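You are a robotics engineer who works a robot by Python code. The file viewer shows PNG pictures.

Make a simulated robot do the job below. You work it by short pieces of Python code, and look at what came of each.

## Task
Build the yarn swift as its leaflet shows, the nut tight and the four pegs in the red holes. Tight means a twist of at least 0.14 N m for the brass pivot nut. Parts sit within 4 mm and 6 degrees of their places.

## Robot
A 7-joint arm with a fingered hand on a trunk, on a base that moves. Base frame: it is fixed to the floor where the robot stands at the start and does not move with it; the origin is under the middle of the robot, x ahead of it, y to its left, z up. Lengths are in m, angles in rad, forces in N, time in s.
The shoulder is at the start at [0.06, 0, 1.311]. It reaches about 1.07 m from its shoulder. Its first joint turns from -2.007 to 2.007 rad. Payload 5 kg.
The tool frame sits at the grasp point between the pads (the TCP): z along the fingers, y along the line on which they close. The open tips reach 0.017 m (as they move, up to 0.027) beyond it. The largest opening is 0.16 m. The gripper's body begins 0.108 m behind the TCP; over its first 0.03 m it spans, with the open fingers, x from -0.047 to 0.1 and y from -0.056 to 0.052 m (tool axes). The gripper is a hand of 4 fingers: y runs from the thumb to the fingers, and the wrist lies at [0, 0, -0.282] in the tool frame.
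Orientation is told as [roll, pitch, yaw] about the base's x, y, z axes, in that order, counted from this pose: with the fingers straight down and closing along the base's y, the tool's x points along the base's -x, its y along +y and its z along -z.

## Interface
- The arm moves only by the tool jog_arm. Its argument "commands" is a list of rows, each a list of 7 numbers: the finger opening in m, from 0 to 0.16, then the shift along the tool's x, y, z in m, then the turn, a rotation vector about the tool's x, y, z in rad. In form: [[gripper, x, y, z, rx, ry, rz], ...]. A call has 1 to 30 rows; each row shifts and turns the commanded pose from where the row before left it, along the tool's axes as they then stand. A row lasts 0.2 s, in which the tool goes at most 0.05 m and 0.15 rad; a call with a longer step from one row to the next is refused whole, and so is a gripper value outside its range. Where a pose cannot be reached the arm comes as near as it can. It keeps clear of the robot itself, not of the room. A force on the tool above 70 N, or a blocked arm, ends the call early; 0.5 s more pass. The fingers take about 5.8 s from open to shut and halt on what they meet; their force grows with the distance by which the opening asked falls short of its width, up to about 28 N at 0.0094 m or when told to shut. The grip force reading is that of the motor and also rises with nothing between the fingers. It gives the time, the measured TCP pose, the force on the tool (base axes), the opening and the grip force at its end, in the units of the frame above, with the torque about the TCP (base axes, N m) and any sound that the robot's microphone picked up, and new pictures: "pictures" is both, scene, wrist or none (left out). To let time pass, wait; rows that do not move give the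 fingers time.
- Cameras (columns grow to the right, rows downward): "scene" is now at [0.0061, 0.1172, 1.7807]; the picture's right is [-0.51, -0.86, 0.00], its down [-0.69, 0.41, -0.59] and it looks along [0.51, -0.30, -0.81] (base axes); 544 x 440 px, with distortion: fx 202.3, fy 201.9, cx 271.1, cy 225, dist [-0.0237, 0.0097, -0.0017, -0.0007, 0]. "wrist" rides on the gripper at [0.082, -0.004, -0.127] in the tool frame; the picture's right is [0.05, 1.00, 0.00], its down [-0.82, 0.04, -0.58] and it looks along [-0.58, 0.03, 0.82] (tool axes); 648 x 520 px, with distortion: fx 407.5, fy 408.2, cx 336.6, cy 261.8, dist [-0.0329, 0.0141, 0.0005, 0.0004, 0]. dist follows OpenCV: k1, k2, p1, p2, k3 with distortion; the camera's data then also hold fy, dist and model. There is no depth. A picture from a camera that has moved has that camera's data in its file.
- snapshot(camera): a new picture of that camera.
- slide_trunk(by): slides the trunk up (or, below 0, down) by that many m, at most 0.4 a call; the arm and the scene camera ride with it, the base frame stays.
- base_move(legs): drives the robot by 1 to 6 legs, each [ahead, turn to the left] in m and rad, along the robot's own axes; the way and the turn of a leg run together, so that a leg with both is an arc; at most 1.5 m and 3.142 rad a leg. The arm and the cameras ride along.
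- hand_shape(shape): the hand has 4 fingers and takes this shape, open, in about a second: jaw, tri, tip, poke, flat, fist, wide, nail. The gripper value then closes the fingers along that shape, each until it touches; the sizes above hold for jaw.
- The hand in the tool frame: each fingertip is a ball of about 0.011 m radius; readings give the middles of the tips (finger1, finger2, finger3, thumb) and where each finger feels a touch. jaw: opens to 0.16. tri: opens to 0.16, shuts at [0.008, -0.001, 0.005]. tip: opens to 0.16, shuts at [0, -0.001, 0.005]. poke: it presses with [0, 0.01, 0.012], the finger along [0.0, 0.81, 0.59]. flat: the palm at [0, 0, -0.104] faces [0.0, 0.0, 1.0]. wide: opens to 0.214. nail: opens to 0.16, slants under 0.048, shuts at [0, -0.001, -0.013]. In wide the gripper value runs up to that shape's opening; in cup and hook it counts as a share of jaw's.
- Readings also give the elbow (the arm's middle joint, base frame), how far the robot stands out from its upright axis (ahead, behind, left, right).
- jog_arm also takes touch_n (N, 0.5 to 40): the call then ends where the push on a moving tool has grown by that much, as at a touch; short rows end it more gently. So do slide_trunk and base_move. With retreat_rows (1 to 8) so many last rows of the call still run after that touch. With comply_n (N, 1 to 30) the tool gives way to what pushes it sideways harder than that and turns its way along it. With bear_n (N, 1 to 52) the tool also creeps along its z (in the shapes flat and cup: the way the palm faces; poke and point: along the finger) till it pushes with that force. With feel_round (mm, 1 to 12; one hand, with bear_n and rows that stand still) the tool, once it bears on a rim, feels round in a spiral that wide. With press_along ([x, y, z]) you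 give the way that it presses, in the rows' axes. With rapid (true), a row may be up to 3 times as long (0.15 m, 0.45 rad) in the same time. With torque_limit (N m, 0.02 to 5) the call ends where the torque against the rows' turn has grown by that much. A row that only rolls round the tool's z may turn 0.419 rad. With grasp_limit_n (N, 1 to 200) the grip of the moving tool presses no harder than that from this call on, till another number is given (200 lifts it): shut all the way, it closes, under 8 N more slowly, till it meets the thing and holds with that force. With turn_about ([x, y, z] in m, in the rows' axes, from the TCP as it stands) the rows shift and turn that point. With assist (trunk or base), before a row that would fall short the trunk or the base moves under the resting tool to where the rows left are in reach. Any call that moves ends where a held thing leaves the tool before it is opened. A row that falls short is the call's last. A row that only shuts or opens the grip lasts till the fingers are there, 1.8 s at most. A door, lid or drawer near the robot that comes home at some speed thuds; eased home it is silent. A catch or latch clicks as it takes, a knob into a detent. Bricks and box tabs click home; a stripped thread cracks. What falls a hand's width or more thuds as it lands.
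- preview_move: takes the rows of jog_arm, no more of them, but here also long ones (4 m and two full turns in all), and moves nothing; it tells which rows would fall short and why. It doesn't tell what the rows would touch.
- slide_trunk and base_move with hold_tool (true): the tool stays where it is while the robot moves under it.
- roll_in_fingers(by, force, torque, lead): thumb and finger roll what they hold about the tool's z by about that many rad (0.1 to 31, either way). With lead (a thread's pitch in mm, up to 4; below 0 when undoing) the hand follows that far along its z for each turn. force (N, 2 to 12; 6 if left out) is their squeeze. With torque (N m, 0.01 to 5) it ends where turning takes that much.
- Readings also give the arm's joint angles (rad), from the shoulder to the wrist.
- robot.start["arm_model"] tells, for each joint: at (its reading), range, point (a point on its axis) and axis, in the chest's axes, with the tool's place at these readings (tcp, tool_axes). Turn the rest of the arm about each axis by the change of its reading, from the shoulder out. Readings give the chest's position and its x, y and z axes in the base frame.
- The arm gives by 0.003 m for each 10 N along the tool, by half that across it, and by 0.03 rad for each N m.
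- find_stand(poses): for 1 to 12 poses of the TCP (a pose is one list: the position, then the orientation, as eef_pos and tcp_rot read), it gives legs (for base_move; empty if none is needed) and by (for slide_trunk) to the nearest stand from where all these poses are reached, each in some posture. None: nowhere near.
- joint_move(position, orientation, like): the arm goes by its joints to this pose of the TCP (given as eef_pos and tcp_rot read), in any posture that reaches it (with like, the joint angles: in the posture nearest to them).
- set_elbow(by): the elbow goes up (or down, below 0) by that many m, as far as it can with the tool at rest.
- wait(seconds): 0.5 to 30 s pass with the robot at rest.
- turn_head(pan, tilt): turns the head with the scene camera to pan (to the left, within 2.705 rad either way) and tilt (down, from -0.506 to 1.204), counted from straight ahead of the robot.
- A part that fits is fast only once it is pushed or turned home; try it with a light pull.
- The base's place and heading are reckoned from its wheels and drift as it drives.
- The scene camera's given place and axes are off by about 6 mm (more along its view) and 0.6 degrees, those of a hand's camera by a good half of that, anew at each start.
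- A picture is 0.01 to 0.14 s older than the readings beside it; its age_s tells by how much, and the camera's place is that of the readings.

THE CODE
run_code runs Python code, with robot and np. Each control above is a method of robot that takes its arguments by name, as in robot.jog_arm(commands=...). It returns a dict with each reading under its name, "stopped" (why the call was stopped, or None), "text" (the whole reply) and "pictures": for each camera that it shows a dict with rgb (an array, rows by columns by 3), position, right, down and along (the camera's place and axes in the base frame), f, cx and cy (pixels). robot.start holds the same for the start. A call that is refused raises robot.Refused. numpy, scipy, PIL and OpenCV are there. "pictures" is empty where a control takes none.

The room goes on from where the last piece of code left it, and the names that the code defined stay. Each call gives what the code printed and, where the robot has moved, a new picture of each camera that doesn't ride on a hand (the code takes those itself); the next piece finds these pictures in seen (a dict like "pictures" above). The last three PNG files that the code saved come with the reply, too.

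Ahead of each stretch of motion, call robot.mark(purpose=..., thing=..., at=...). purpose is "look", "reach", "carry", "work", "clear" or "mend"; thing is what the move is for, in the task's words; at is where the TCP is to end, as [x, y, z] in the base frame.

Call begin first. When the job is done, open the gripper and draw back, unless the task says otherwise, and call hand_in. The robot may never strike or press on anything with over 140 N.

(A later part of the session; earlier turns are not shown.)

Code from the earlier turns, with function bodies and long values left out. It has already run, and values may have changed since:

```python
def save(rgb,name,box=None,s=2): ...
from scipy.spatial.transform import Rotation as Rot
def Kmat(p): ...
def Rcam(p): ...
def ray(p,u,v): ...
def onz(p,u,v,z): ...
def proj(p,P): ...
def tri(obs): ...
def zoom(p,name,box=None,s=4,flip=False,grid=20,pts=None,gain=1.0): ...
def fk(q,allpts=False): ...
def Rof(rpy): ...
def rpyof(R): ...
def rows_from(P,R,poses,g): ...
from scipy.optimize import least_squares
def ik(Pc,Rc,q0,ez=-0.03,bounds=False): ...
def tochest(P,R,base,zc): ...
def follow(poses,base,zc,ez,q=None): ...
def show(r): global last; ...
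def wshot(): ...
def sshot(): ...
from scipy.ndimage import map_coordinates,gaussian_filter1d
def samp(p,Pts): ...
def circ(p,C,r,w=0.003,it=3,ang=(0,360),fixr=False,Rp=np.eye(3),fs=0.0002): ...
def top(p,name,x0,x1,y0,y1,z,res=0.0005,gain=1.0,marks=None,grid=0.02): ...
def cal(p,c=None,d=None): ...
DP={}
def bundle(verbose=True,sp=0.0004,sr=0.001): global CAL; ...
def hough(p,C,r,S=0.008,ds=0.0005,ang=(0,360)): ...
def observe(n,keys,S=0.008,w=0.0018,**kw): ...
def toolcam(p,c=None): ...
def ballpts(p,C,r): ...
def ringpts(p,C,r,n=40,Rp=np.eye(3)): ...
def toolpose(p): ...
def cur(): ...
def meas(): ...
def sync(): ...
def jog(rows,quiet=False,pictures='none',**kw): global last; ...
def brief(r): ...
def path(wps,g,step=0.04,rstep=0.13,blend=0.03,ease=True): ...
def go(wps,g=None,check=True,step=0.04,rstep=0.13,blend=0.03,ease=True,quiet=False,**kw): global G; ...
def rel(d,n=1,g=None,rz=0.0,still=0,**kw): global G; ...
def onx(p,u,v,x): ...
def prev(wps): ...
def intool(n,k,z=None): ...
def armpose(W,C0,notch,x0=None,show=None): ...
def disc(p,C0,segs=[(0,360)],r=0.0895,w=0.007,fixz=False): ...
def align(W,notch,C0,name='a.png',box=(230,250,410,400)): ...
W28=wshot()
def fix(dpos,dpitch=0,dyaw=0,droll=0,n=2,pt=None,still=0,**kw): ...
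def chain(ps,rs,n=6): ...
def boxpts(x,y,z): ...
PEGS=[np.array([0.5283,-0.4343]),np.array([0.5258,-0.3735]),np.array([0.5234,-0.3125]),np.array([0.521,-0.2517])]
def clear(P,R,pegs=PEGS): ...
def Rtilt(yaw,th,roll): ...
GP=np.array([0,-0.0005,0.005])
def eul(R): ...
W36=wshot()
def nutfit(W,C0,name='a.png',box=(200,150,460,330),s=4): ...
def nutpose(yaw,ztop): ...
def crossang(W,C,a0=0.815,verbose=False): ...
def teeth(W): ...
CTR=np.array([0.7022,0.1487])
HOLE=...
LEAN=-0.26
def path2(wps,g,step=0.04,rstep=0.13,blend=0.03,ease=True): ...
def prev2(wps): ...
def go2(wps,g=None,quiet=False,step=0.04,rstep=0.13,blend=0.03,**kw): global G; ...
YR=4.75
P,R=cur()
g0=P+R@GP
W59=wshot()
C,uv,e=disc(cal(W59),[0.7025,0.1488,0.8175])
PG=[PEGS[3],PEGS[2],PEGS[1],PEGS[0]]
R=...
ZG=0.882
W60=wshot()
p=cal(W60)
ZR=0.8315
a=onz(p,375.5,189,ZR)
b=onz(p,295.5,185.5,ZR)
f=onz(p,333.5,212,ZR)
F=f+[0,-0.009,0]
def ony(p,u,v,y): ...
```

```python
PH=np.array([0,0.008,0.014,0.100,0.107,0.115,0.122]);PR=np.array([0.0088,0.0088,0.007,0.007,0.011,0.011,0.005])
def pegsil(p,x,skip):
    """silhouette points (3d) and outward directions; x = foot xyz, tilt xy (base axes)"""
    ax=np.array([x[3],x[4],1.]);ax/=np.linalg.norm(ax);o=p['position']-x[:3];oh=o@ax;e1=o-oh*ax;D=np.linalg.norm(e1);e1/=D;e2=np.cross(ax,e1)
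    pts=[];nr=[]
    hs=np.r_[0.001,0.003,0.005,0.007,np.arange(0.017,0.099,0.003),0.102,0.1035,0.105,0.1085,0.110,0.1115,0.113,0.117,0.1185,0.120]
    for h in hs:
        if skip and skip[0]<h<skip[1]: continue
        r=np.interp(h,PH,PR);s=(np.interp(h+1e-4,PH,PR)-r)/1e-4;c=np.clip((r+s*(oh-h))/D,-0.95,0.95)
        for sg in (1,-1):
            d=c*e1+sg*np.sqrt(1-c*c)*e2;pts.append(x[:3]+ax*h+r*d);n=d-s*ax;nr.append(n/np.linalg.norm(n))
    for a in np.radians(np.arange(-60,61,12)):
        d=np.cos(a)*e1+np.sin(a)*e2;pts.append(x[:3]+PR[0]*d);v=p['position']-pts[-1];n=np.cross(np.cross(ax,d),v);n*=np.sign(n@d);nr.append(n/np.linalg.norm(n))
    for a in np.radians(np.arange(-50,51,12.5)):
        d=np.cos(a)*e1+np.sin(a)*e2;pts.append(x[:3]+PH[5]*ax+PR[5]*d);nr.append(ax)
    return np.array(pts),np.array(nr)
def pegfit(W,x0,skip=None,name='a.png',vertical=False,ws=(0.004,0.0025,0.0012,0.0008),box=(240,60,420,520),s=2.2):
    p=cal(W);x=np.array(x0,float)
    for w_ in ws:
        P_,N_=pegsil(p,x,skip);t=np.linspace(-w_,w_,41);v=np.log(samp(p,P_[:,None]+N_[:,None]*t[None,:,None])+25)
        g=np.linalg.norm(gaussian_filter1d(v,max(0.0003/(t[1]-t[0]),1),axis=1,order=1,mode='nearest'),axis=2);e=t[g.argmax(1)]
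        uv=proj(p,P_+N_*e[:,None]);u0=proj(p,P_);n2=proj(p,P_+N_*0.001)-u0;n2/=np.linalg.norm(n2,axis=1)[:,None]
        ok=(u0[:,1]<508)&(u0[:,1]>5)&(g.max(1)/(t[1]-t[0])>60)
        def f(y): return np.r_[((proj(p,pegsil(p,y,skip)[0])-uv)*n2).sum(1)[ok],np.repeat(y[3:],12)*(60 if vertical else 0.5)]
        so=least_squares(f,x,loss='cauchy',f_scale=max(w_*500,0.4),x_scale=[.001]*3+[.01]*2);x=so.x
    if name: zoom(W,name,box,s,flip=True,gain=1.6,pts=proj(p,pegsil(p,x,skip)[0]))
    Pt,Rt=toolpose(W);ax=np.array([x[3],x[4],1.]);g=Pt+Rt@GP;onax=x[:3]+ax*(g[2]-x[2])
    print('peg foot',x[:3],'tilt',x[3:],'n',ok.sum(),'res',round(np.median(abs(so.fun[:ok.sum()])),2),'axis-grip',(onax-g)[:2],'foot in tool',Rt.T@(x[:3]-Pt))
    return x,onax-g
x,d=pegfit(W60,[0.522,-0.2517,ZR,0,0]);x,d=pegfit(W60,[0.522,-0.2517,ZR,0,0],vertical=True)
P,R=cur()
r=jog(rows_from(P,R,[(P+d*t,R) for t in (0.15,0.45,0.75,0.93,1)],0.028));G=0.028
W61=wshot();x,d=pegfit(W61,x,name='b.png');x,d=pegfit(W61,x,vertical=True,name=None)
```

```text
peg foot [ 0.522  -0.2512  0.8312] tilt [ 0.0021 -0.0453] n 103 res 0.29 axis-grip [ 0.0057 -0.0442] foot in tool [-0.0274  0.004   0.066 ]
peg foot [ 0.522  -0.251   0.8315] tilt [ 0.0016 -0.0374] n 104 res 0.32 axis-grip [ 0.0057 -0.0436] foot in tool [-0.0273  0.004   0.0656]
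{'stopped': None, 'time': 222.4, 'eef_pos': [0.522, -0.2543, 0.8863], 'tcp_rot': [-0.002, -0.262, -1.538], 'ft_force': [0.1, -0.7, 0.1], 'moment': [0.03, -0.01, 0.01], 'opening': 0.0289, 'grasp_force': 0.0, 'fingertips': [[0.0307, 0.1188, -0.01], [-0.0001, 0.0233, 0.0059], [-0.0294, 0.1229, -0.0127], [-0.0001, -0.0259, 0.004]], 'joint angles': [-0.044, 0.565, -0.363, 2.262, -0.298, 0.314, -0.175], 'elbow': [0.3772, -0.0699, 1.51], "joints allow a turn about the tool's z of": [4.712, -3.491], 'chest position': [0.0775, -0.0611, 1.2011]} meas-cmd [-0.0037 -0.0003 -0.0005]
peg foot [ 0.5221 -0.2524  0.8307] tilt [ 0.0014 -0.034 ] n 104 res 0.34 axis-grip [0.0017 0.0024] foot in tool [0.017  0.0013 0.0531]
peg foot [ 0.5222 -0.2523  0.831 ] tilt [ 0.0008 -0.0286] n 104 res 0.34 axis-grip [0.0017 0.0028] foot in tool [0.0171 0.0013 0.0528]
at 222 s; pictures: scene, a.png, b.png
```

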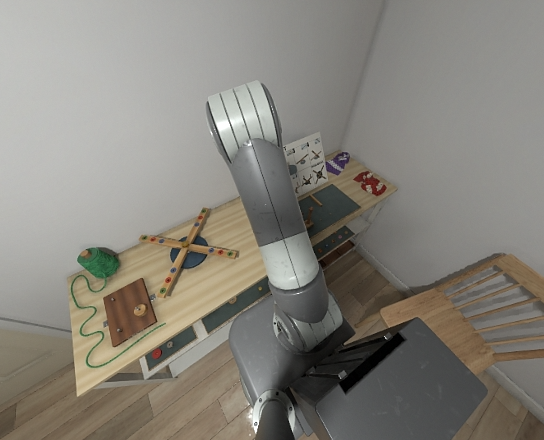

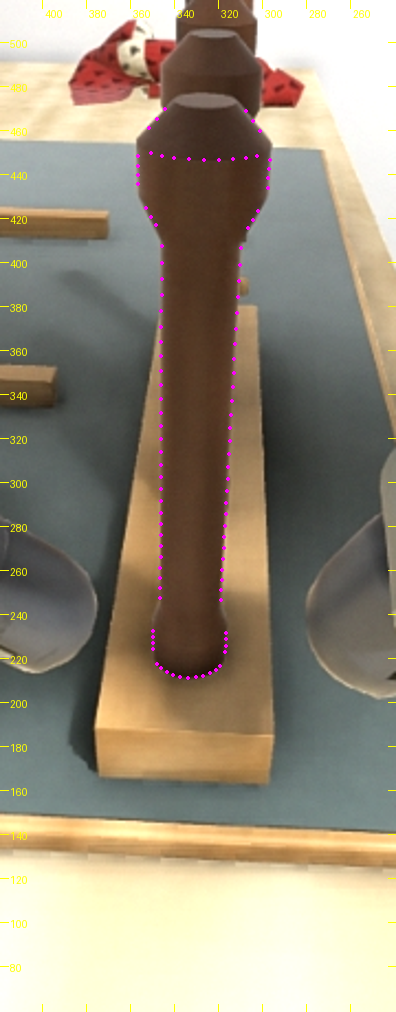

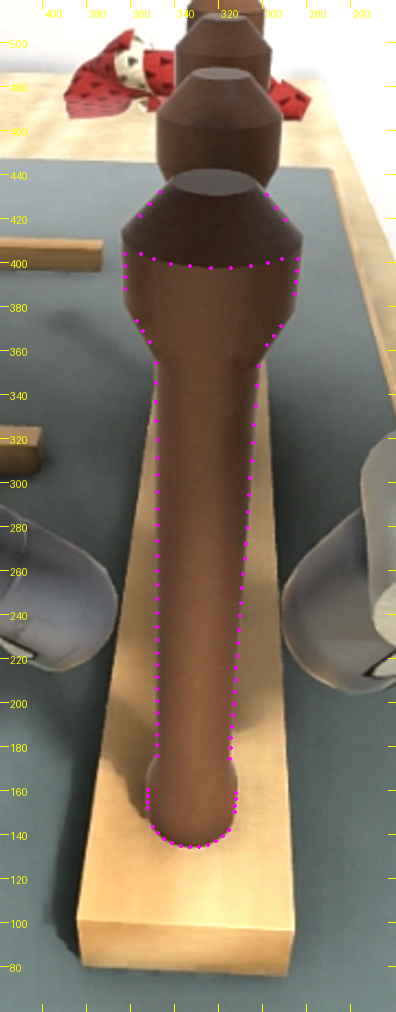

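```python
def edges(p,x,w_,skip=None):
    P_,N_=pegsil(p,x,skip);t=np.linspace(-w_,w_,41);v=samp(p,P_[:,None]+N_[:,None]*t[None,:,None])
    g=np.linalg.norm(gaussian_filter1d(v,max(0.0003/(t[1]-t[0]),1),axis=1,order=1,mode='nearest'),axis=2);return t[g.argmax(1)],P_
for W,xx in ((W60,[0.522,-0.2515,0.8312,0,0]),(W61,[0.5222,-0.2523,0.831,0,0])):
    e,P_=edges(cal(W),np.array(xx),0.0012);n=84
    print(np.round(1000*(e[:n:2]+e[1:n:2])/2,2));print(np.round(1000*e[n:],2))
print(tri([(cal(W60),326,474),(cal(W61),322.5,436.5)]),tri([(cal(W60),333.5,211.7),(cal(W61),332,134.3)]))
p=cal(W36,d=DP['W36']);print(onz(p,392.3,158.3,0.8312),onz(p,398.3,68,0.8312))
for W,uvs in ((W60,((375.3,189),(295.3,185.5))),(W61,((384.5,101),(285.5,96)))):
    a,b=[onz(cal(W),*uv,0.8312) for uv in uvs];print((a+b)/2,np.linalg.norm(a-b))
zoom(W61,'a.png',(275,65,395,185),7,flip=True,gain=1.2,grid=10)
```

```text
[-0.27 -0.36 -0.21 -0.18 -0.15 -0.12 -0.06 -0.09 -0.09 -0.06 -0.06 -0.09
 -0.12  0.15  0.03 -0.21 -0.18 -0.24 -0.21 -0.24 -0.27 -0.3  -0.3  -0.24
 -0.21 -0.18 -0.21 -0.27 -0.27 -0.36 -0.27 -0.21 -0.36 -0.54 -0.63 -0.27
 -0.24 -0.24 -0.21  0.84  0.72  0.72]
[ 0.18  0.06  0.18  0.06  0.06  0.12  0.    0.12  0.06  0.06  0.06  0.42
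  0.36  0.06  0.72  0.6   1.02 -0.12  0.    1.08]
[-0.18  0.33  0.3   0.36  0.48 -0.24 -0.21 -0.21 -0.27 -0.33 -0.15 -0.27
 -0.24 -0.27 -0.24 -0.33 -0.27 -0.27 -0.18 -0.21 -0.21 -0.24 -0.15 -0.12
 -0.15 -0.15 -0.27 -0.27  0.42  0.12  0.06 -0.36 -0.42 -0.51 -0.57 -0.3
 -0.27 -0.24 -0.21  0.66  0.51  0.39]
[ 0.06  0.    0.12  0.    0.06  0.06  0.    0.    0.   -0.06  0.06  0.36
  0.9  -0.9   0.9   1.14 -0.9   0.96  0.54  0.48]
(array([ 0.5219, -0.2484,  0.9546]), [array([ 0.3, -0. ]), array([-0.5,  0. ])]) (array([ 0.5213, -0.2444,  0.8297]), [array([-0.1,  0. ]), array([ 0.1, -0. ])])
[ 0.5094 -0.4601  0.8312] [ 0.5495 -0.4585  0.8312]
[ 0.5209 -0.2266  0.8312] 0.03936813569841991
[ 0.5212 -0.227   0.8312] 0.039788886874228206
at 222 s; pictures: a.png
```

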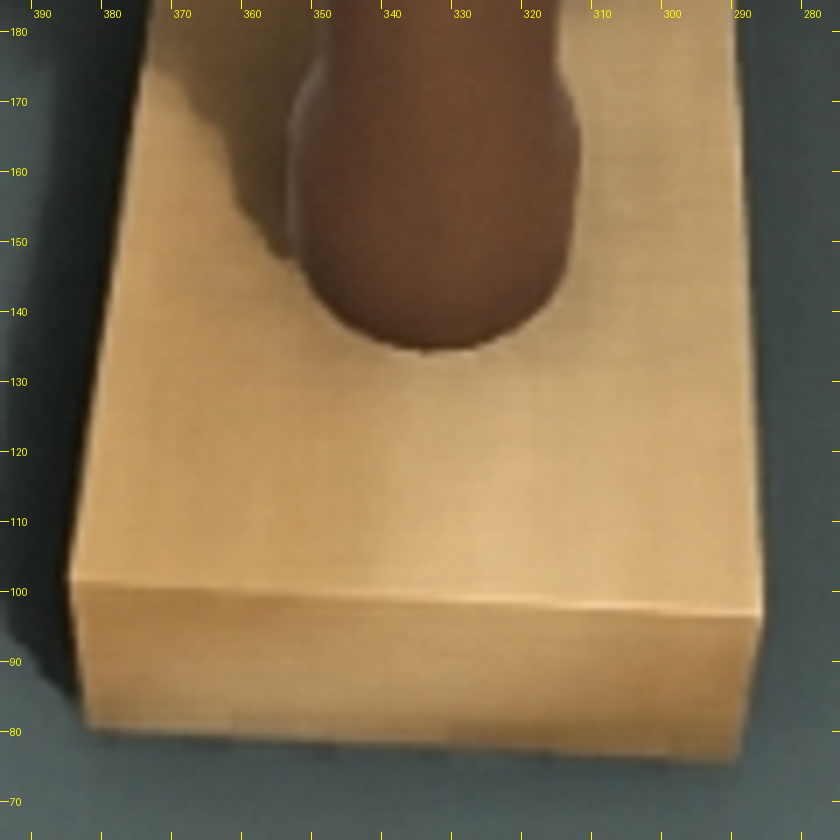

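```python
PH=np.array([0,0.008,0.014,0.1005,0.108,0.116,0.123]);PR=np.array([0.0088,0.0088,0.0068,0.0068,0.01077,0.01077,0.005])
def pegfit(W,x0,skip=None,name='a.png',prior=0.5,ws=(0.003,0.002,0.001,0.0007),box=(240,60,420,520),s=2.2):
    p=cal(W);x=np.array(x0,float);t0=x[3:].copy()
    for w_ in ws:
        P_,N_=pegsil(p,x,skip);t=np.linspace(-w_,w_,41);v=samp(p,P_[:,None]+N_[:,None]*t[None,:,None])
        g=np.linalg.norm(gaussian_filter1d(v,max(0.0003/(t[1]-t[0]),1),axis=1,order=1,mode='nearest'),axis=2);e=t[g.argmax(1)]
        uv=proj(p,P_+N_*e[:,None]);u0=proj(p,P_);n2=proj(p,P_+N_*0.001)-u0;n2/=np.linalg.norm(n2,axis=1)[:,None]
        ok=(u0[:,1]<508)&(u0[:,1]>5)&(g.max(1)/(t[1]-t[0])>5000)
        def f(y): return np.r_[((proj(p,pegsil(p,y,skip)[0])-uv)*n2).sum(1)[ok],np.repeat(y[3:]-t0,12)*prior]
        so=least_squares(f,x,loss='cauchy',f_scale=max(w_*400,0.3),x_scale=[.001]*3+[.01]*2);x=so.x
    if name: zoom(W,name,box,s,flip=True,gain=1.4,pts=proj(p,pegsil(p,x,skip)[0]))
    Pt,Rt=toolpose(W);ax=np.array([x[3],x[4],1.]);g=Pt+Rt@GP;onax=x[:3]+ax*(g[2]-x[2])
    print('peg foot',x[:3],'tilt',x[3:],'n',ok.sum(),'res',round(np.median(abs(so.fun[:ok.sum()])),2),'axis-grip',(onax-g)[:2],'foot in tool',Rt.T@(x[:3]-Pt),'axis in tool',Rt.T@ax)
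    return x,onax-g
pegfit(W60,[0.522,-0.2515,0.831,0,0],name=None);x,d=pegfit(W61,[0.5222,-0.2523,0.831,0,0],name=None)
r=rel([0.0014,0.0032,0],1,still=1,quiet=True)
W62=wshot();x,d=pegfit(W62,[0.5222,-0.2523,0.831,0,0],name=None)
assert np.linalg.norm(d[:2])<0.0025
r=rel([0,0,0],1,g=0.0,still=4,grasp_limit_n=9)
SK=(0.03,0.075)
W63=wshot();x,d=pegfit(W63,x,SK)
```

```text
peg foot [ 0.522  -0.2509  0.8317] tilt [ 0.0001 -0.006 ] n 103 res 0.16 axis-grip [ 0.0056 -0.0419] foot in tool [-0.0272  0.004   0.0654] axis in tool [-0.2606 -0.0029 -0.9655]
peg foot [ 0.5221 -0.2521  0.8312] tilt [-0.0003 -0.0043] n 104 res 0.24 axis-grip [0.0016 0.0042] foot in tool [0.0172 0.0013 0.0525] axis in tool [-0.2619 -0.0016 -0.9651]
peg foot [ 0.5217 -0.251   0.8324] tilt [ 0.0034 -0.0057] n 104 res 0.2 axis-grip [0.0005 0.0005] foot in tool [0.0136 0.0001 0.0533] axis in tool [-0.2621 -0.0006 -0.9651]
{'stopped': None, 'time': 225.6, 'eef_pos': [0.5247, -0.2499, 0.8873], 'tcp_rot': [-0.002, -0.262, -1.538], 'ft_force': [0.1, 0.9, -0.1], 'mean force': [0.29, 0.12, 0.13], 'moment': [0.0, -0.03, 0.01], 'opening': 0.0123, 'grasp_force': 9.1, 'fingertips': [[0.0304, 0.0998, 0.0023], [0.0, 0.0153, 0.0059], [-0.0301, 0.1016, 0.0018], [0.0004, -0.0174, 0.0031]], 'touch': [None, [-0.0017, 0.0073, 0.0058], None, [-0.0021, -0.007, 0.0035]], 'joint angles': [-0.054, 0.565, -0.365, 2.264, -0.297, 0.316, -0.166], 'elbow': [0.3751, -0.067, 1.5093], "joints allow a turn about the tool's z of": [4.712, -3.491], 'chest position': [0.0775, -0.0612, 1.2011]} meas-cmd [-0.0024  0.0009  0.0005]
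peg foot [ 0.5213 -0.2507  0.8331] tilt [ 0.0272 -0.0105] n 74 res 0.16 axis-grip [0.0012 0.0006] foot in tool [ 0.0137 -0.0004  0.0525] axis in tool [-0.2672  0.0235 -0.9638]
at 226 s; pictures: scene, a.png
```

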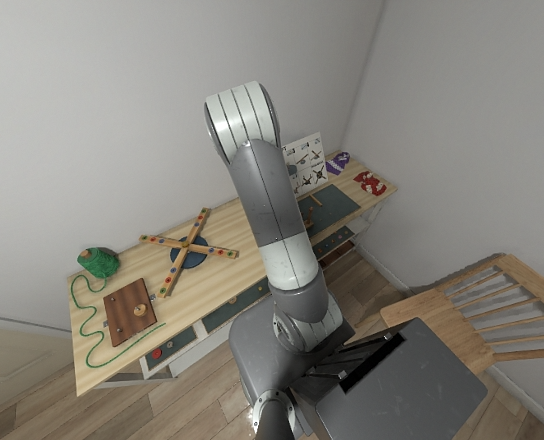

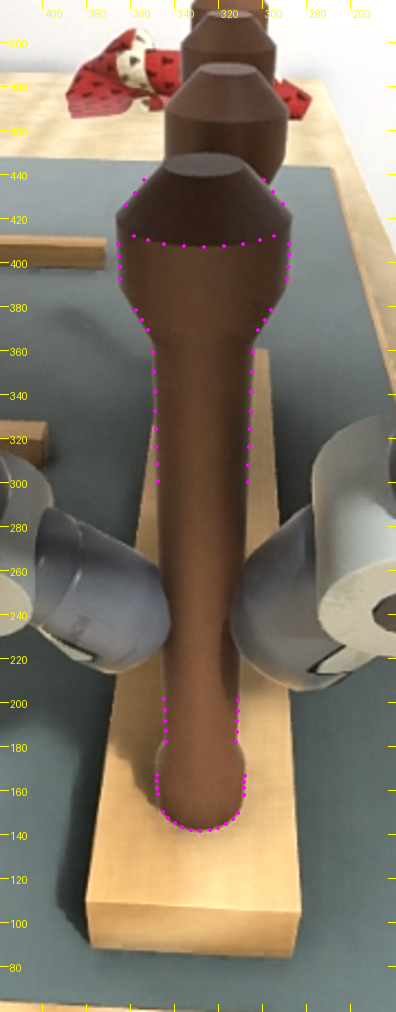

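```python
robot.mark(purpose='carry',thing='first peg',at=[float(HOLE['farL'][0]),float(HOLE['farL'][1]),0.92])
P,R=cur()
r=jog(rows_from(P,R,[(P+[0,0,z],R) for z in (0.003,0.008,0.014,0.021,0.030,0.04)],G))
W64=wshot();x,d=pegfit(W64,x+[0,0,0.04,0,0],SK,ws=(0.005,0.003,0.002,0.001,0.0007))
zoom(W64,'b.png',(285,70,375,190),8,flip=True,gain=1.3,grid=10)
```

```text
{'stopped': None, 'time': 227.2, 'eef_pos': [0.5252, -0.2504, 0.9277], 'tcp_rot': [0.0, -0.262, -1.538], 'ft_force': [-0.2, -0.6, 0.0], 'moment': [0.0, -0.02, -0.01], 'opening': 0.0122, 'grasp_force': 9.0, 'fingertips': [[0.0305, 0.0944, 0.0038], [0.0, 0.0153, 0.0059], [-0.0301, 0.1016, 0.0018], [0.0004, -0.0174, 0.0031]], 'touch': [None, [-0.0014, 0.0067, 0.0056], None, [-0.0014, -0.0067, 0.0036]], 'joint angles': [-0.068, 0.457, -0.38, 2.265, -0.339, 0.433, -0.215], 'elbow': [0.3407, -0.0651, 1.5345], "joints allow a turn about the tool's z of": [4.887, -3.316], 'chest position': [0.0771, -0.0612, 1.2011]} meas-cmd [-0.0019  0.0004  0.0009]
peg foot [ 0.5222 -0.2488  0.8742] tilt [ 0.044  -0.0431] n 71 res 0.47 axis-grip [0.0009 0.0031] foot in tool [ 0.0177 -0.0015  0.0515] axis in tool [-0.2991  0.0404 -0.9554]
at 227 s; pictures: scene, a.png, b.png
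```

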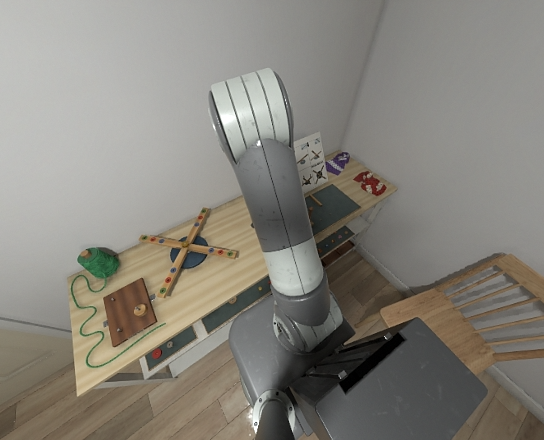

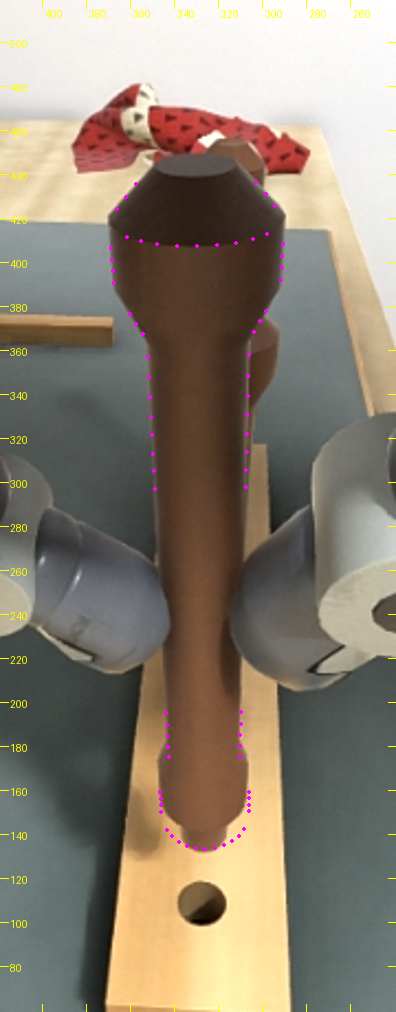

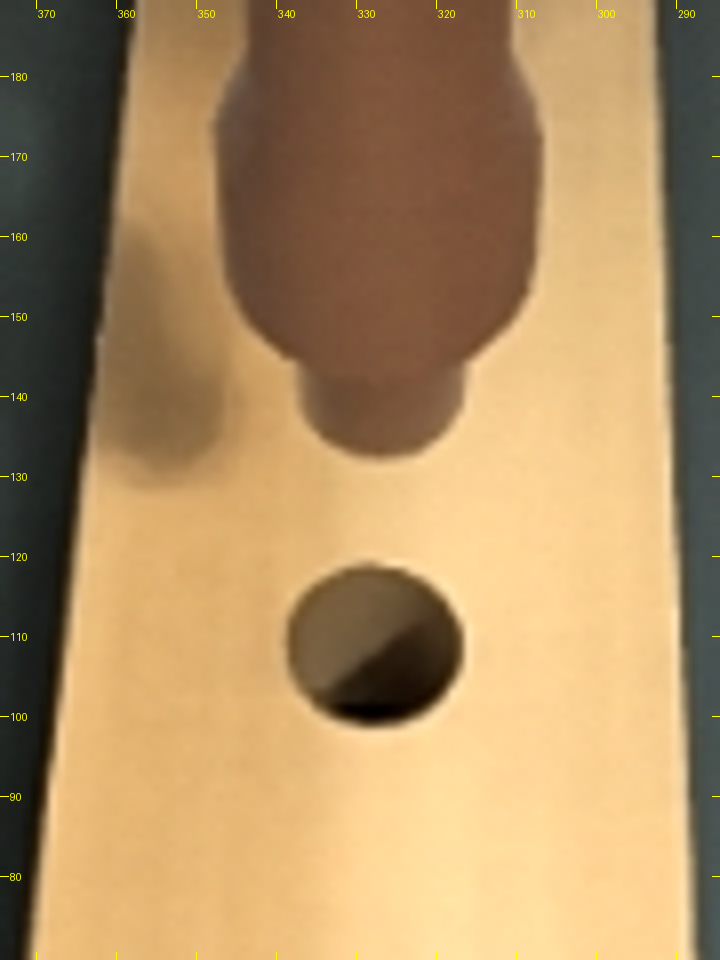

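```python
PINL=0.012;PINR=0.005;PIN=True
def pegsil(p,x,skip):
    ax=np.array([x[3],x[4],1.]);ax/=np.linalg.norm(ax);o=p['position']-x[:3];oh=o@ax;e1=o-oh*ax;D=np.linalg.norm(e1);e1/=D;e2=np.cross(ax,e1)
    pts=[];nr=[]
    hs=np.r_[0.001,0.003,0.005,0.007,np.arange(0.017,0.099,0.003),0.102,0.1035,0.105,0.1085,0.110,0.1115,0.113,0.117,0.1185,0.120]
    for h in hs:
        if skip and skip[0]<h<skip[1]: continue
        r=np.interp(h,PH,PR);s=(np.interp(h+1e-4,PH,PR)-r)/1e-4;c=np.clip((r+s*(oh-h))/D,-0.95,0.95)
        for sg in (1,-1):
            d=c*e1+sg*np.sqrt(1-c*c)*e2;pts.append(x[:3]+ax*h+r*d);n=d-s*ax;nr.append(n/np.linalg.norm(n))
    arcs=[(0,PR[0],np.r_[-75:-44:10,45:76:10]),(-PINL,PINR,np.arange(-80,81,10))] if PIN else [(0,PR[0],np.arange(-60,61,12))]
    for h,r,angs in arcs:
        for a in np.radians(angs):
            d=np.cos(a)*e1+np.sin(a)*e2;pts.append(x[:3]+h*ax+r*d);v=p['position']-pts[-1];n=np.cross(np.cross(ax,d),v);n*=np.sign(n@d);nr.append(n/np.linalg.norm(n))
    for a in np.radians(np.arange(-50,51,12.5)):
        d=np.cos(a)*e1+np.sin(a)*e2;pts.append(x[:3]+PH[5]*ax+PR[5]*d);nr.append(ax)
    return np.array(pts),np.array(nr)
Pt,Rt=toolpose(W64);x0=np.r_[Pt+Rt@np.array([0.0137,-0.0012,0.0525]),0.042,-0.008]
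for PINL in (0.011,0.012,0.013,0.014): print(PINL,end=' ');x,d=pegfit(W64,x0,SK,name=None,ws=(0.0015,0.001,0.0007))
for W,k in ((W59,2),(W59,3)):
    p=cal(W);c=circ(p,hough(p,np.r_[CTR+0.17*np.array([np.cos(.822+k*np.pi/2),np.sin(.822+k*np.pi/2)]),0.866],0.0123),0.0123,0.0018);h=circ(p,c['C'],0.0051,0.0006);print(c['C'],c['r'],h['r'])
print(circ(toolcam(W28),[0.0646,0.0012,0.001],0.0052,0.0005)['r'],circ(toolcam(W28),[0.0646,0.0012,0.001],0.0123,0.002))
```

```text
0.011 peg foot [ 0.5227 -0.2517  0.8743] tilt [ 0.0398 -0.0184] n 88 res 0.26 axis-grip [0.0012 0.0015] foot in tool [ 0.0149 -0.0011  0.0521] axis in tool [-0.275   0.0371 -0.9617]
0.012 peg foot [ 0.5227 -0.2523  0.8744] tilt [ 0.0394 -0.0132] n 88 res 0.3 axis-grip [0.0012 0.0011] foot in tool [ 0.0144 -0.0011  0.0522] axis in tool [-0.2701  0.0368 -0.963 ]
0.013 peg foot [ 0.5228 -0.2528  0.8744] tilt [ 0.0389 -0.0084] n 88 res 0.23 axis-grip [0.0013 0.0008] foot in tool [ 0.0138 -0.001   0.0523] axis in tool [-0.2654  0.0364 -0.9643]
0.014 peg foot [ 0.5228 -0.2533  0.8744] tilt [ 0.039  -0.0036] n 88 res 0.33 axis-grip [0.0012 0.0005] foot in tool [ 0.0133 -0.001   0.0524] axis in tool [-0.2607  0.0367 -0.9655]
[0.5846 0.0249 0.866 ] 0.01242486144411931 0.005282744481368764
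[0.8261 0.0344 0.866 ] 0.01237114709937398 0.0052798735961213875
0.005266144254912636 {'C': array([0.065 , 0.0014, 0.001 ]), 'r': np.float64(0.012378211645828873), 'res': np.float64(3.378095996259614e-05), 'uv': array([340.1721,  51.384 ]), 'pts': array([[343.019 ,   0.0401],
       [347.128 ,   0.0685],
       [351.3705,  -0.0566],
       [355.8009,  -0.1479],
       [360.4203,  -0.0139],
       [362.6114,   5.7477],
       [366.1285,   8.0566],
       [369.1891,  11.0555],
       [372.2337,  14.0072],
       [375.017 ,  17.2514],
       [377.1019,  21.0978],
       [379.3861,  24.7175],
       [381.2504,  28.6181],
       [382.4359,  32.8337],
       [383.5067,  37.0269],
       [384.4736,  41.2331],
       [384.6141,  45.582 ],
       [384.6526,  49.8754],
       [384.591 ,  54.1504],
       [383.608 ,  58.3113],
       [382.6617,  62.4001],
       [381.7361,  66.4857],
       [379.9644,  70.2316],
       [378.0325,  73.823 ],
       [376.2237,  77.4705],
       [373.6958,  80.5678],
       [371.2089,  83.6458],
       [368.5005,  86.4815],
       [365.4604,  88.8647],
       [362.2711,  90.9507],
       [359.1481,  93.1551],
       [355.6151,  94.4155],
       [352.1281,  95.6797],
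       [348.6293,  96.9685],
       [344.9616,  97.356 ],
       [341.3037,  97.5265],
       [337.6317,  97.8354],
       [333.9989,  97.2259],
       [330.4174,  96.4069],
       [326.8146,  95.604 ],
       [323.4324,  94.0319],
       [320.09  ,  92.3716],
       [316.7576,  90.6077],
       [313.7486,  88.2435],
       [310.8533,  85.6973],
       [308.0697,  82.9645],
       [305.7563,  79.7423],
       [303.5109,  76.4497],
       [301.3146,  73.0566],
       [299.6875,  69.2913],
       [298.356 ,  65.3762],
       [296.8746,  61.4452],
       [296.5104,  57.2215],
       [295.7729,  53.0269],
       [295.4833,  48.7366],
       [295.7749,  44.4349],
       [296.4103,  40.1647],
       [297.0341,  35.8333],
       [298.4732,  31.7484],
       [300.0151,  27.691 ],
       [301.5672,  23.5504],
       [304.1818,  20.1414],
       [306.579 ,  16.543 ],
       [309.2783,  13.1744],
       [312.3401,  10.1854],
       [315.7156,   7.6319],
       [319.0492,   4.9044],
       [321.69  ,  -0.1213],
       [326.2058,  -0.4037],
       [330.6506,  -0.0439],
       [334.8508,   0.0513],
       [338.9446,  -0.0147]])}
at 227 s; pictures: none, as the robot has not moved
```

```python
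PINL=0.013;ZA=0.8655
def inhand(W,x):
    global FT,AT,TIP
    Pt,Rt=toolpose(W);ax=np.array([x[3],x[4],1.]);ax/=np.linalg.norm(ax);FT=Rt.T@(x[:3]-Pt);AT=Rt.T@ax;TIP=FT-PINL*AT
def pegnow(W,name=None,ws=(0.0018,0.001,0.0007)):
    Pt,Rt=toolpose(W);a=Rt@AT;x,d=pegfit(W,np.r_[Pt+Rt@FT,a[:2]/a[2]],SK,name=name,ws=ws);inhand(W,x);return x,Pt+Rt@TIP
def upright(yaw):
    s=least_squares(lambda e:(Rtilt(yaw,*e)@AT)[:2],[LEAN,0]);return (yaw,*s.x)
def tipgoal(xy,h,yaw):
    e=upright(yaw);R=Rtilt(*e);return np.r_[xy,ZA+h]+R@(GP-TIP),e
x,d=pegfit(W64,x0,SK,name=None,ws=(0.0015,0.001,0.0007));inhand(W64,x)
A0=0.821;HOLE={n:CTR+0.17*np.array([np.cos(A0+k*np.pi/2),np.sin(A0+k*np.pi/2)]) for k,n in enumerate(['farL','nearL','nearR','farR'])}
YW=6.32;g,e=tipgoal(HOLE['farL'],0.023,YW);print(g,e)
P,R=cur();g0=P+R@GP
r=go2([([g0[0]+0.01,g0[1]+0.05,0.975],upright(4.9)),([0.70,0.10,0.985],upright(6.15)),(g+[-0.02,-0.025,0.02],e),(g,e)])
W65=wshot();x,tip=pegnow(W65)
zoom(W65,'a.png',None,1.7,flip=True,gain=1.1)
```

```text
peg foot [ 0.5228 -0.2528  0.8744] tilt [ 0.0389 -0.0084] n 88 res 0.23 axis-grip [0.0013 0.0008] foot in tool [ 0.0138 -0.001   0.0523] axis in tool [-0.2654  0.0364 -0.9643]
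[0.8189 0.2719 0.9508] (6.32, np.float64(-0.26854804609047084), np.float64(0.036425789502874034))
{'stopped': None, 'time': 231.5, 'eef_pos': [0.8185, 0.2724, 0.9554], 'tcp_rot': [0.035, -0.265, 0.02], 'ft_force': [-0.8, -0.1, -0.6], 'moment': [0.0, 0.01, 0.0], 'opening': 0.0122, 'grasp_force': 9.2, 'fingertips': [[0.0305, 0.0944, 0.0038], [0.0, 0.0153, 0.0059], [-0.0301, 0.1016, 0.0018], [0.0004, -0.0174, 0.0031]], 'touch': [None, [-0.0023, 0.0067, 0.0062], None, [-0.0017, -0.0076, 0.0045]], 'joint angles': [-0.41, 0.934, 0.159, 1.204, -0.541, 0.904, -1.166], 'elbow': [0.4429, 0.0743, 1.3965], "joints allow a turn about the tool's z of": [5.061, -2.094], 'chest position': [0.0775, -0.061, 1.2012]} meas-cmd [ 0.001   0.0003 -0.0002]
peg foot [0.8186 0.271  0.9001] tilt [0.0133 0.009 ] n 88 res 0.27 axis-grip [-0.0001  0.0014] foot in tool [ 0.0136 -0.0013  0.0528] axis in tool [-0.2724  0.0432 -0.9613]
at 231 s; pictures: scene, a.png
```

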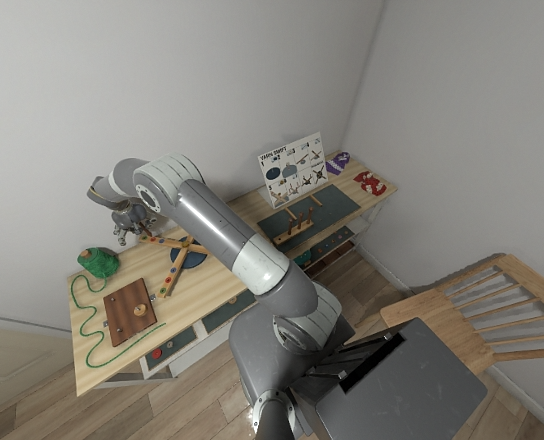

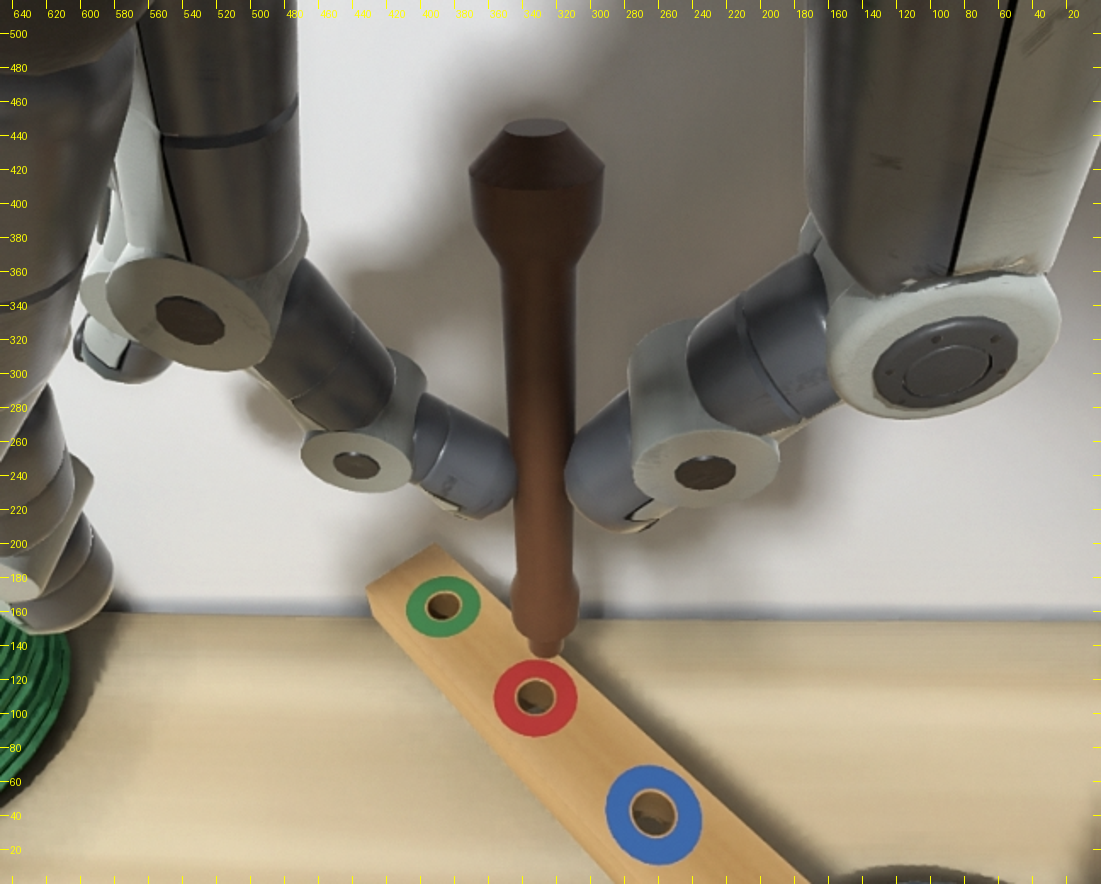

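```python
def holefit(W,n,redok=True):
    p=cal(W);u=(HOLE[n]-CTR)/0.17;cs={}
    for nm,s in (('b',-0.045),('r',0),('g',0.045)):
        if nm=='r' and not redok: continue
        Q=np.r_[HOLE[n]+u*s,ZA];c=circ(p,hough(p,Q,0.0123,0.008),0.0123,0.0015)
        if c['res']<0.00016 and abs(c['r']-0.0124)<0.0005: cs[nm]=(c['C'],s,c['r'])
    ks=list(cs);a,b=cs[ks[0]],cs[ks[-1]];o=p['position']
    k=(b[1]-a[1])/np.linalg.norm(b[0]-a[0]) if len(ks)>1 else 0.0124/a[2]
    Hh=cs['r'][0] if 'r' in cs else a[0]+(b[0]-a[0])*(0-a[1])/(b[1]-a[1])
    Hh=o+(Hh-o)*k;d=(b[0]-a[0])
    print('hole',Hh,ks,'ring r',[round(cs[q][2]*k,5) for q in ks],'arm dir',round(np.arctan2(d[1],d[0])%(np.pi/2),4));return Hh
def pegalign(n,redok=True,name='a.png'):
    W=wshot();x,tip=pegnow(W);Hh=holefit(W,n,redok);print('hole - tip',Hh-tip)
    p=cal(W);zoom(W,name,(270,70,390,200),7,flip=True,gain=1.2,grid=10,pts=np.r_[ringpts(p,np.r_[tip[:2],Hh[2]],0.005,16)]);return W,x,Hh-tip
W65,x,d=pegalign('farL')
def pegmove(d,x,n=3,**kw):
    """shift the pin's tip by d and take out the tilt"""
    P,R=cur();Rc=Rot.from_rotvec([x[4],-x[3],0]);Rn=Rc.as_matrix()@R;t0=P+R@TIP
    ts=np.linspace(0,1,n+1)[1:];poses=[]
    for t in ts:
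        s=min(1,t*1.5);Rr=Rot.from_rotvec(Rc.as_rotvec()*s).as_matrix()@R;poses.append((t0+np.array([d[0]*s,d[1]*s,d[2]*(1-(1-t)**1.5)])-Rr@TIP,Rr))
    return jog(rows_from(P,R,poses,G)+[[float(G),0,0,0,0,0,0]],**kw)
r=pegmove(d+[0,0,0.003],x,4,quiet=True)
W66,x,d=pegalign('farL',False)
```

```text
peg foot [0.8187 0.271  0.9001] tilt [0.0136 0.0089] n 88 res 0.25 axis-grip [-0.0001  0.0014] foot in tool [ 0.0136 -0.0013  0.0529] axis in tool [-0.2727  0.0432 -0.9613]
hole [0.8147 0.2739 0.8652] ['b', 'r', 'g'] ring r [np.float64(0.01237), np.float64(0.01238), np.float64(0.01238)] arm dir 0.8213
hole - tip [-0.0038  0.003  -0.0219]
peg foot [0.8159 0.2745 0.8806] tilt [-0.0027  0.0019] n 88 res 0.25 axis-grip [-0.0005  0.0013] foot in tool [ 0.0138 -0.0013  0.0526] axis in tool [-0.2699  0.0435 -0.9619]
hole [0.8153 0.274  0.8652] ['b', 'g'] ring r [np.float64(0.01237), np.float64(0.01237)] arm dir 0.8225
hole - tip [-0.0007 -0.0005 -0.0025]
at 233 s; pictures: scene, a.png
```

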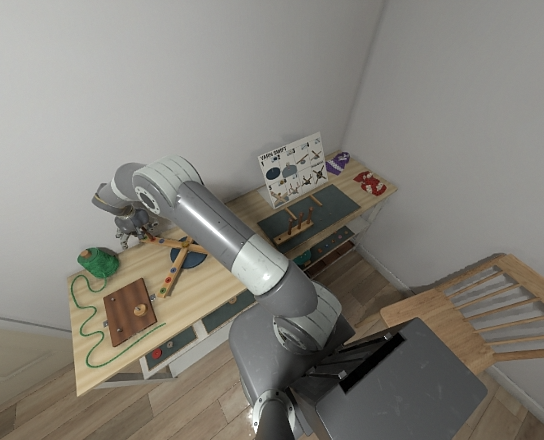

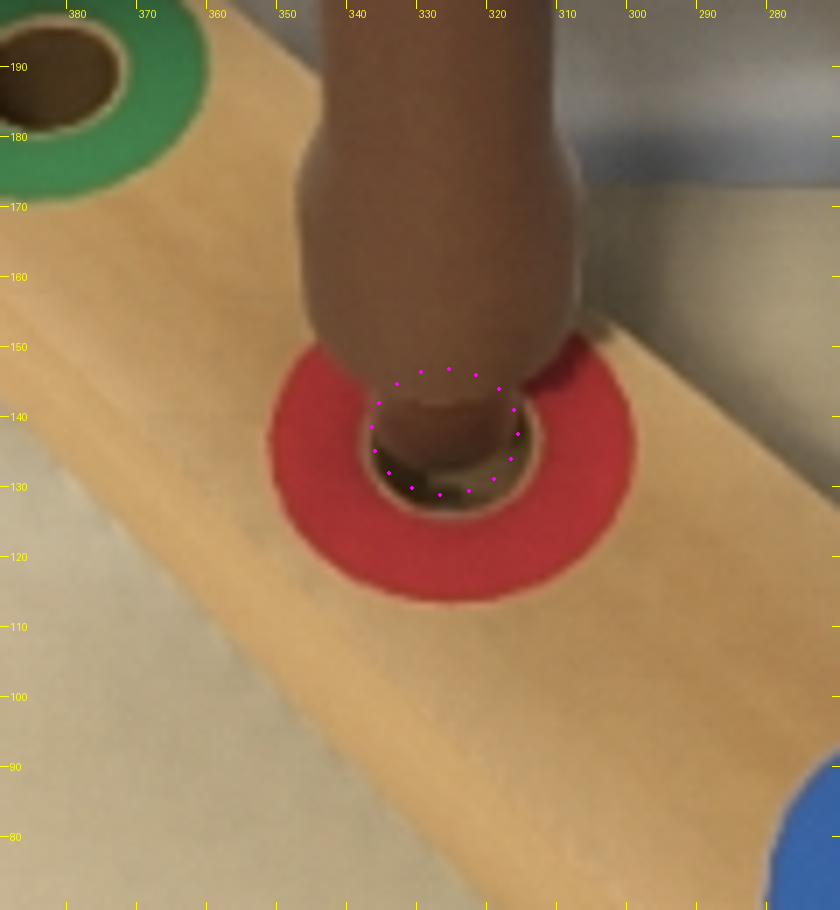

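```python
def start_in(d,depth=0.004):
    P,R=cur();h=-d[2]+depth;zs=np.r_[0.0005,np.linspace(0.0015,h,4)]
    return jog(rows_from(P,R,[(P+[d[0],d[1],-z],R) for z in zs],G),touch_n=2)
r=start_in(d)
W67=wshot();Pt,Rt=toolpose(W67);Hh=holefit(W67,'farL',False);print('hole - tip',Hh-(Pt+Rt@TIP))
zoom(W67,'a.png',(270,70,390,200),7,flip=True,gain=1.2,grid=10)
```

```text
{'stopped': None, 'time': 234.0, 'eef_pos': [0.8143, 0.2742, 0.9294], 'tcp_rot': [0.044, -0.279, 0.018], 'ft_force': [-0.3, 0.9, 0.1], 'moment': [0.01, 0.05, 0.01], 'opening': 0.0122, 'grasp_force': 8.8, 'fingertips': [[0.0305, 0.0944, 0.0038], [0.0, 0.0153, 0.0059], [-0.0301, 0.1016, 0.0018], [0.0004, -0.0174, 0.0031]], 'touch': [None, [-0.0025, 0.0071, 0.0069], None, [-0.0021, -0.0074, 0.0041]], 'joint angles': [-0.417, 0.955, 0.152, 1.239, -0.536, 0.82, -1.114], 'elbow': [0.4474, 0.0756, 1.393], "joints allow a turn about the tool's z of": [5.061, -2.094], 'chest position': [0.0775, -0.061, 1.2012]} meas-cmd [ 0.0021  0.0002 -0.0009]
hole [0.8162 0.2718 0.8664] ['b', 'g'] ring r [np.float64(0.01239), np.float64(0.01239)] arm dir 0.8169
hole - tip [-0.0007  0.      0.0038]
at 234 s; pictures: scene, a.png
```

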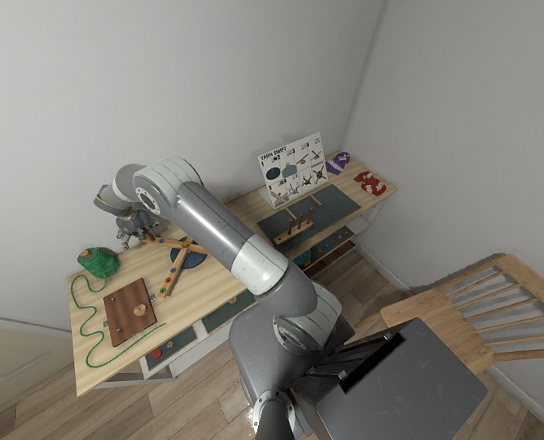

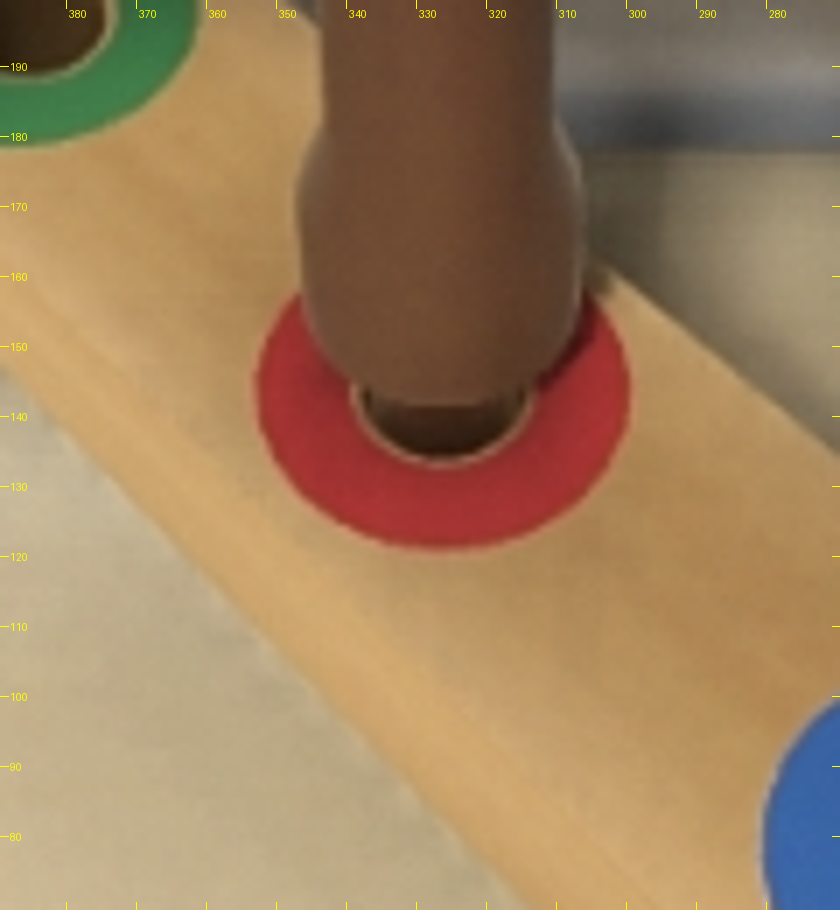

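```python
def seat(n,rest,dxy=(0,0),tn=2.5,extra=0.002):
    P,R=cur();zs=np.linspace(0,rest+extra,7)[1:]
    r=jog(rows_from(P,R,[(P+[dxy[0],dxy[1],-z],R) for z in zs],G)+[[float(G),0,0,0,0,0,0]]*2,touch_n=tn)
    return seatcheck(n)
def seatcheck(n,name='a.png'):
    global PIN
    W=wshot();Pt,Rt=toolpose(W);Hh=holefit(W,n,False);a=Rt@AT
    PIN=False;x,_=pegfit(W,np.r_[Pt+Rt@FT,a[:2]/a[2]],SK,name=None,ws=(0.0018,0.001,0.0007));PIN=True
    print('collar - hole',x[:3]-Hh);zoom(W,name,(270,70,390,200),7,flip=True,gain=1.2,grid=10);return W,x[:3]-Hh
W68,gap=seat('farL',0.0092,(-0.0004,0))
```

```text
{'stopped': None, 'time': 235.8, 'eef_pos': [0.8133, 0.2736, 0.9192], 'tcp_rot': [0.044, -0.279, 0.018], 'ft_force': [-1.2, 0.0, -1.1], 'mean force': [0.12, 0.31, -0.17], 'moment': [0.0, -0.01, -0.01], 'opening': 0.012, 'grasp_force': 9.1, 'fingertips': [[0.0305, 0.0944, 0.0038], [0.0, 0.0153, 0.0059], [-0.0301, 0.1016, 0.0018], [0.0004, -0.0174, 0.0031]], 'touch': [None, [-0.002, 0.0071, 0.0063], None, [-0.0022, -0.0063, 0.0039]], 'joint angles': [-0.419, 0.969, 0.148, 1.243, -0.536, 0.801, -1.101], 'elbow': [0.4474, 0.078, 1.3868], "joints allow a turn about the tool's z of": [5.061, -2.094], 'chest position': [0.0775, -0.0609, 1.2012]} meas-cmd [ 0.0015 -0.0004  0.0001]
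hole [0.8153 0.2733 0.8647] ['b', 'g'] ring r [np.float64(0.01242), np.float64(0.01232)] arm dir 0.8237
peg foot [0.815  0.2733 0.8647] tilt [-0.0071  0.0021] n 74 res 0.21 axis-grip [-0.0003  0.0014] foot in tool [ 0.0135 -0.0013  0.0527] axis in tool [-0.2665  0.0436 -0.9629]
collar - hole [-0.0002 -0.      0.    ]
at 236 s; pictures: scene, a.png
```

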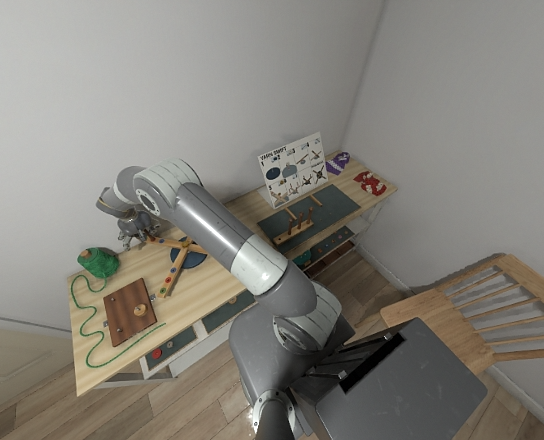

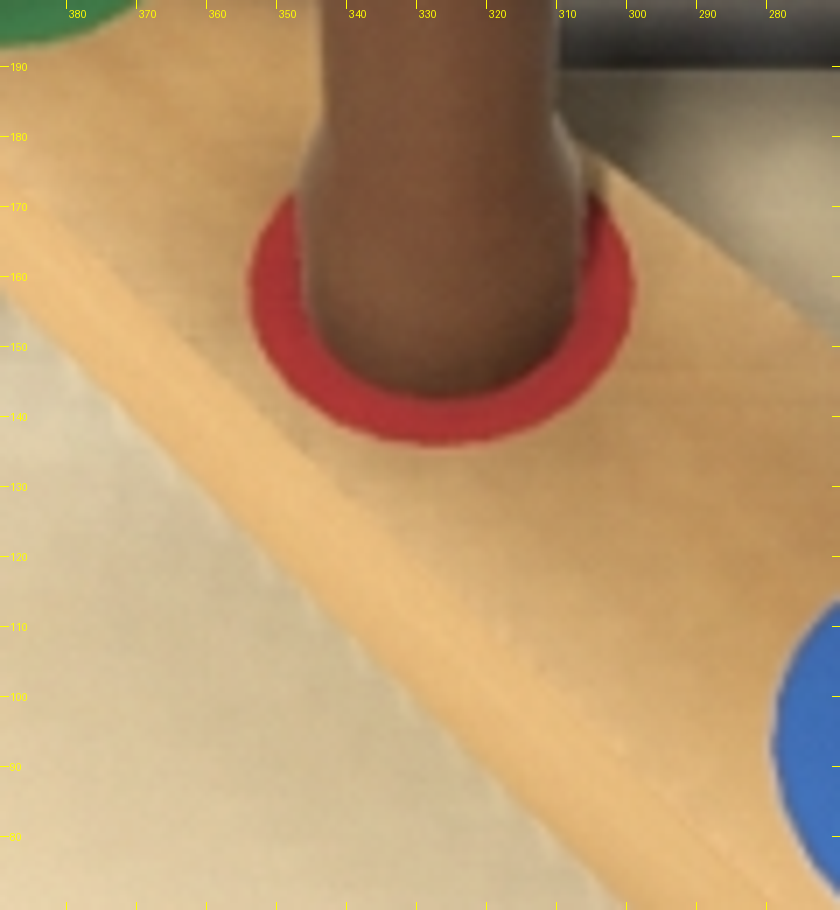

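```python
robot.mark(purpose='work',thing='first peg',at=[float(v) for v in meas()[0]])
z0=cur()[0][2];zm=meas()[0][2]
r=rel([0,0,-0.006],6,touch_n=3,still=2)
W69,gap=seatcheck('farL');print(z0,cur()[0][2],r.get('sound'))
```

```text
{'stopped': None, 'time': 237.6, 'eef_pos': [0.8138, 0.275, 0.9123], 'tcp_rot': [0.045, -0.283, 0.017], 'ft_force': [-0.5, 0.7, 1.0], 'mean force': [0.32, 0.22, 1.15], 'moment': [-0.02, 0.03, 0.01], 'opening': 0.0121, 'grasp_force': 9.2, 'fingertips': [[0.0305, 0.0944, 0.0038], [0.0, 0.0153, 0.0059], [-0.0301, 0.1016, 0.0018], [0.0004, -0.0174, 0.0031]], 'touch': [None, [-0.0026, 0.0069, 0.0057], None, [-0.0025, -0.0069, 0.0043]], 'joint angles': [-0.419, 0.979, 0.148, 1.241, -0.536, 0.789, -1.094], 'elbow': [0.4512, 0.0806, 1.3849], "joints allow a turn about the tool's z of": [5.061, -2.094], 'chest position': [0.0774, -0.061, 1.2012]} meas-cmd [ 0.002   0.001  -0.0008]
Traceback (most recent call last):
  File "code96", line 5, in <module>
    W69,gap=seatcheck('farL');print(z0,cur()[0][2],r.get('sound'))
            ~~~~~~~~~^^^^^^^^
  File "code95", line 8, in seatcheck
    W=wshot();Pt,Rt=toolpose(W);Hh=holefit(W,n,False);a=Rt@AT
                                   ~~~~~~~^^^^^^^^^^^
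  File "code93", line 8, in holefit
    ks=list(cs);a,b=cs[ks[0]],cs[ks[-1]];o=p['position']
                       ~~^^^
IndexError: list index out of range
at 238 s; pictures: scene
```

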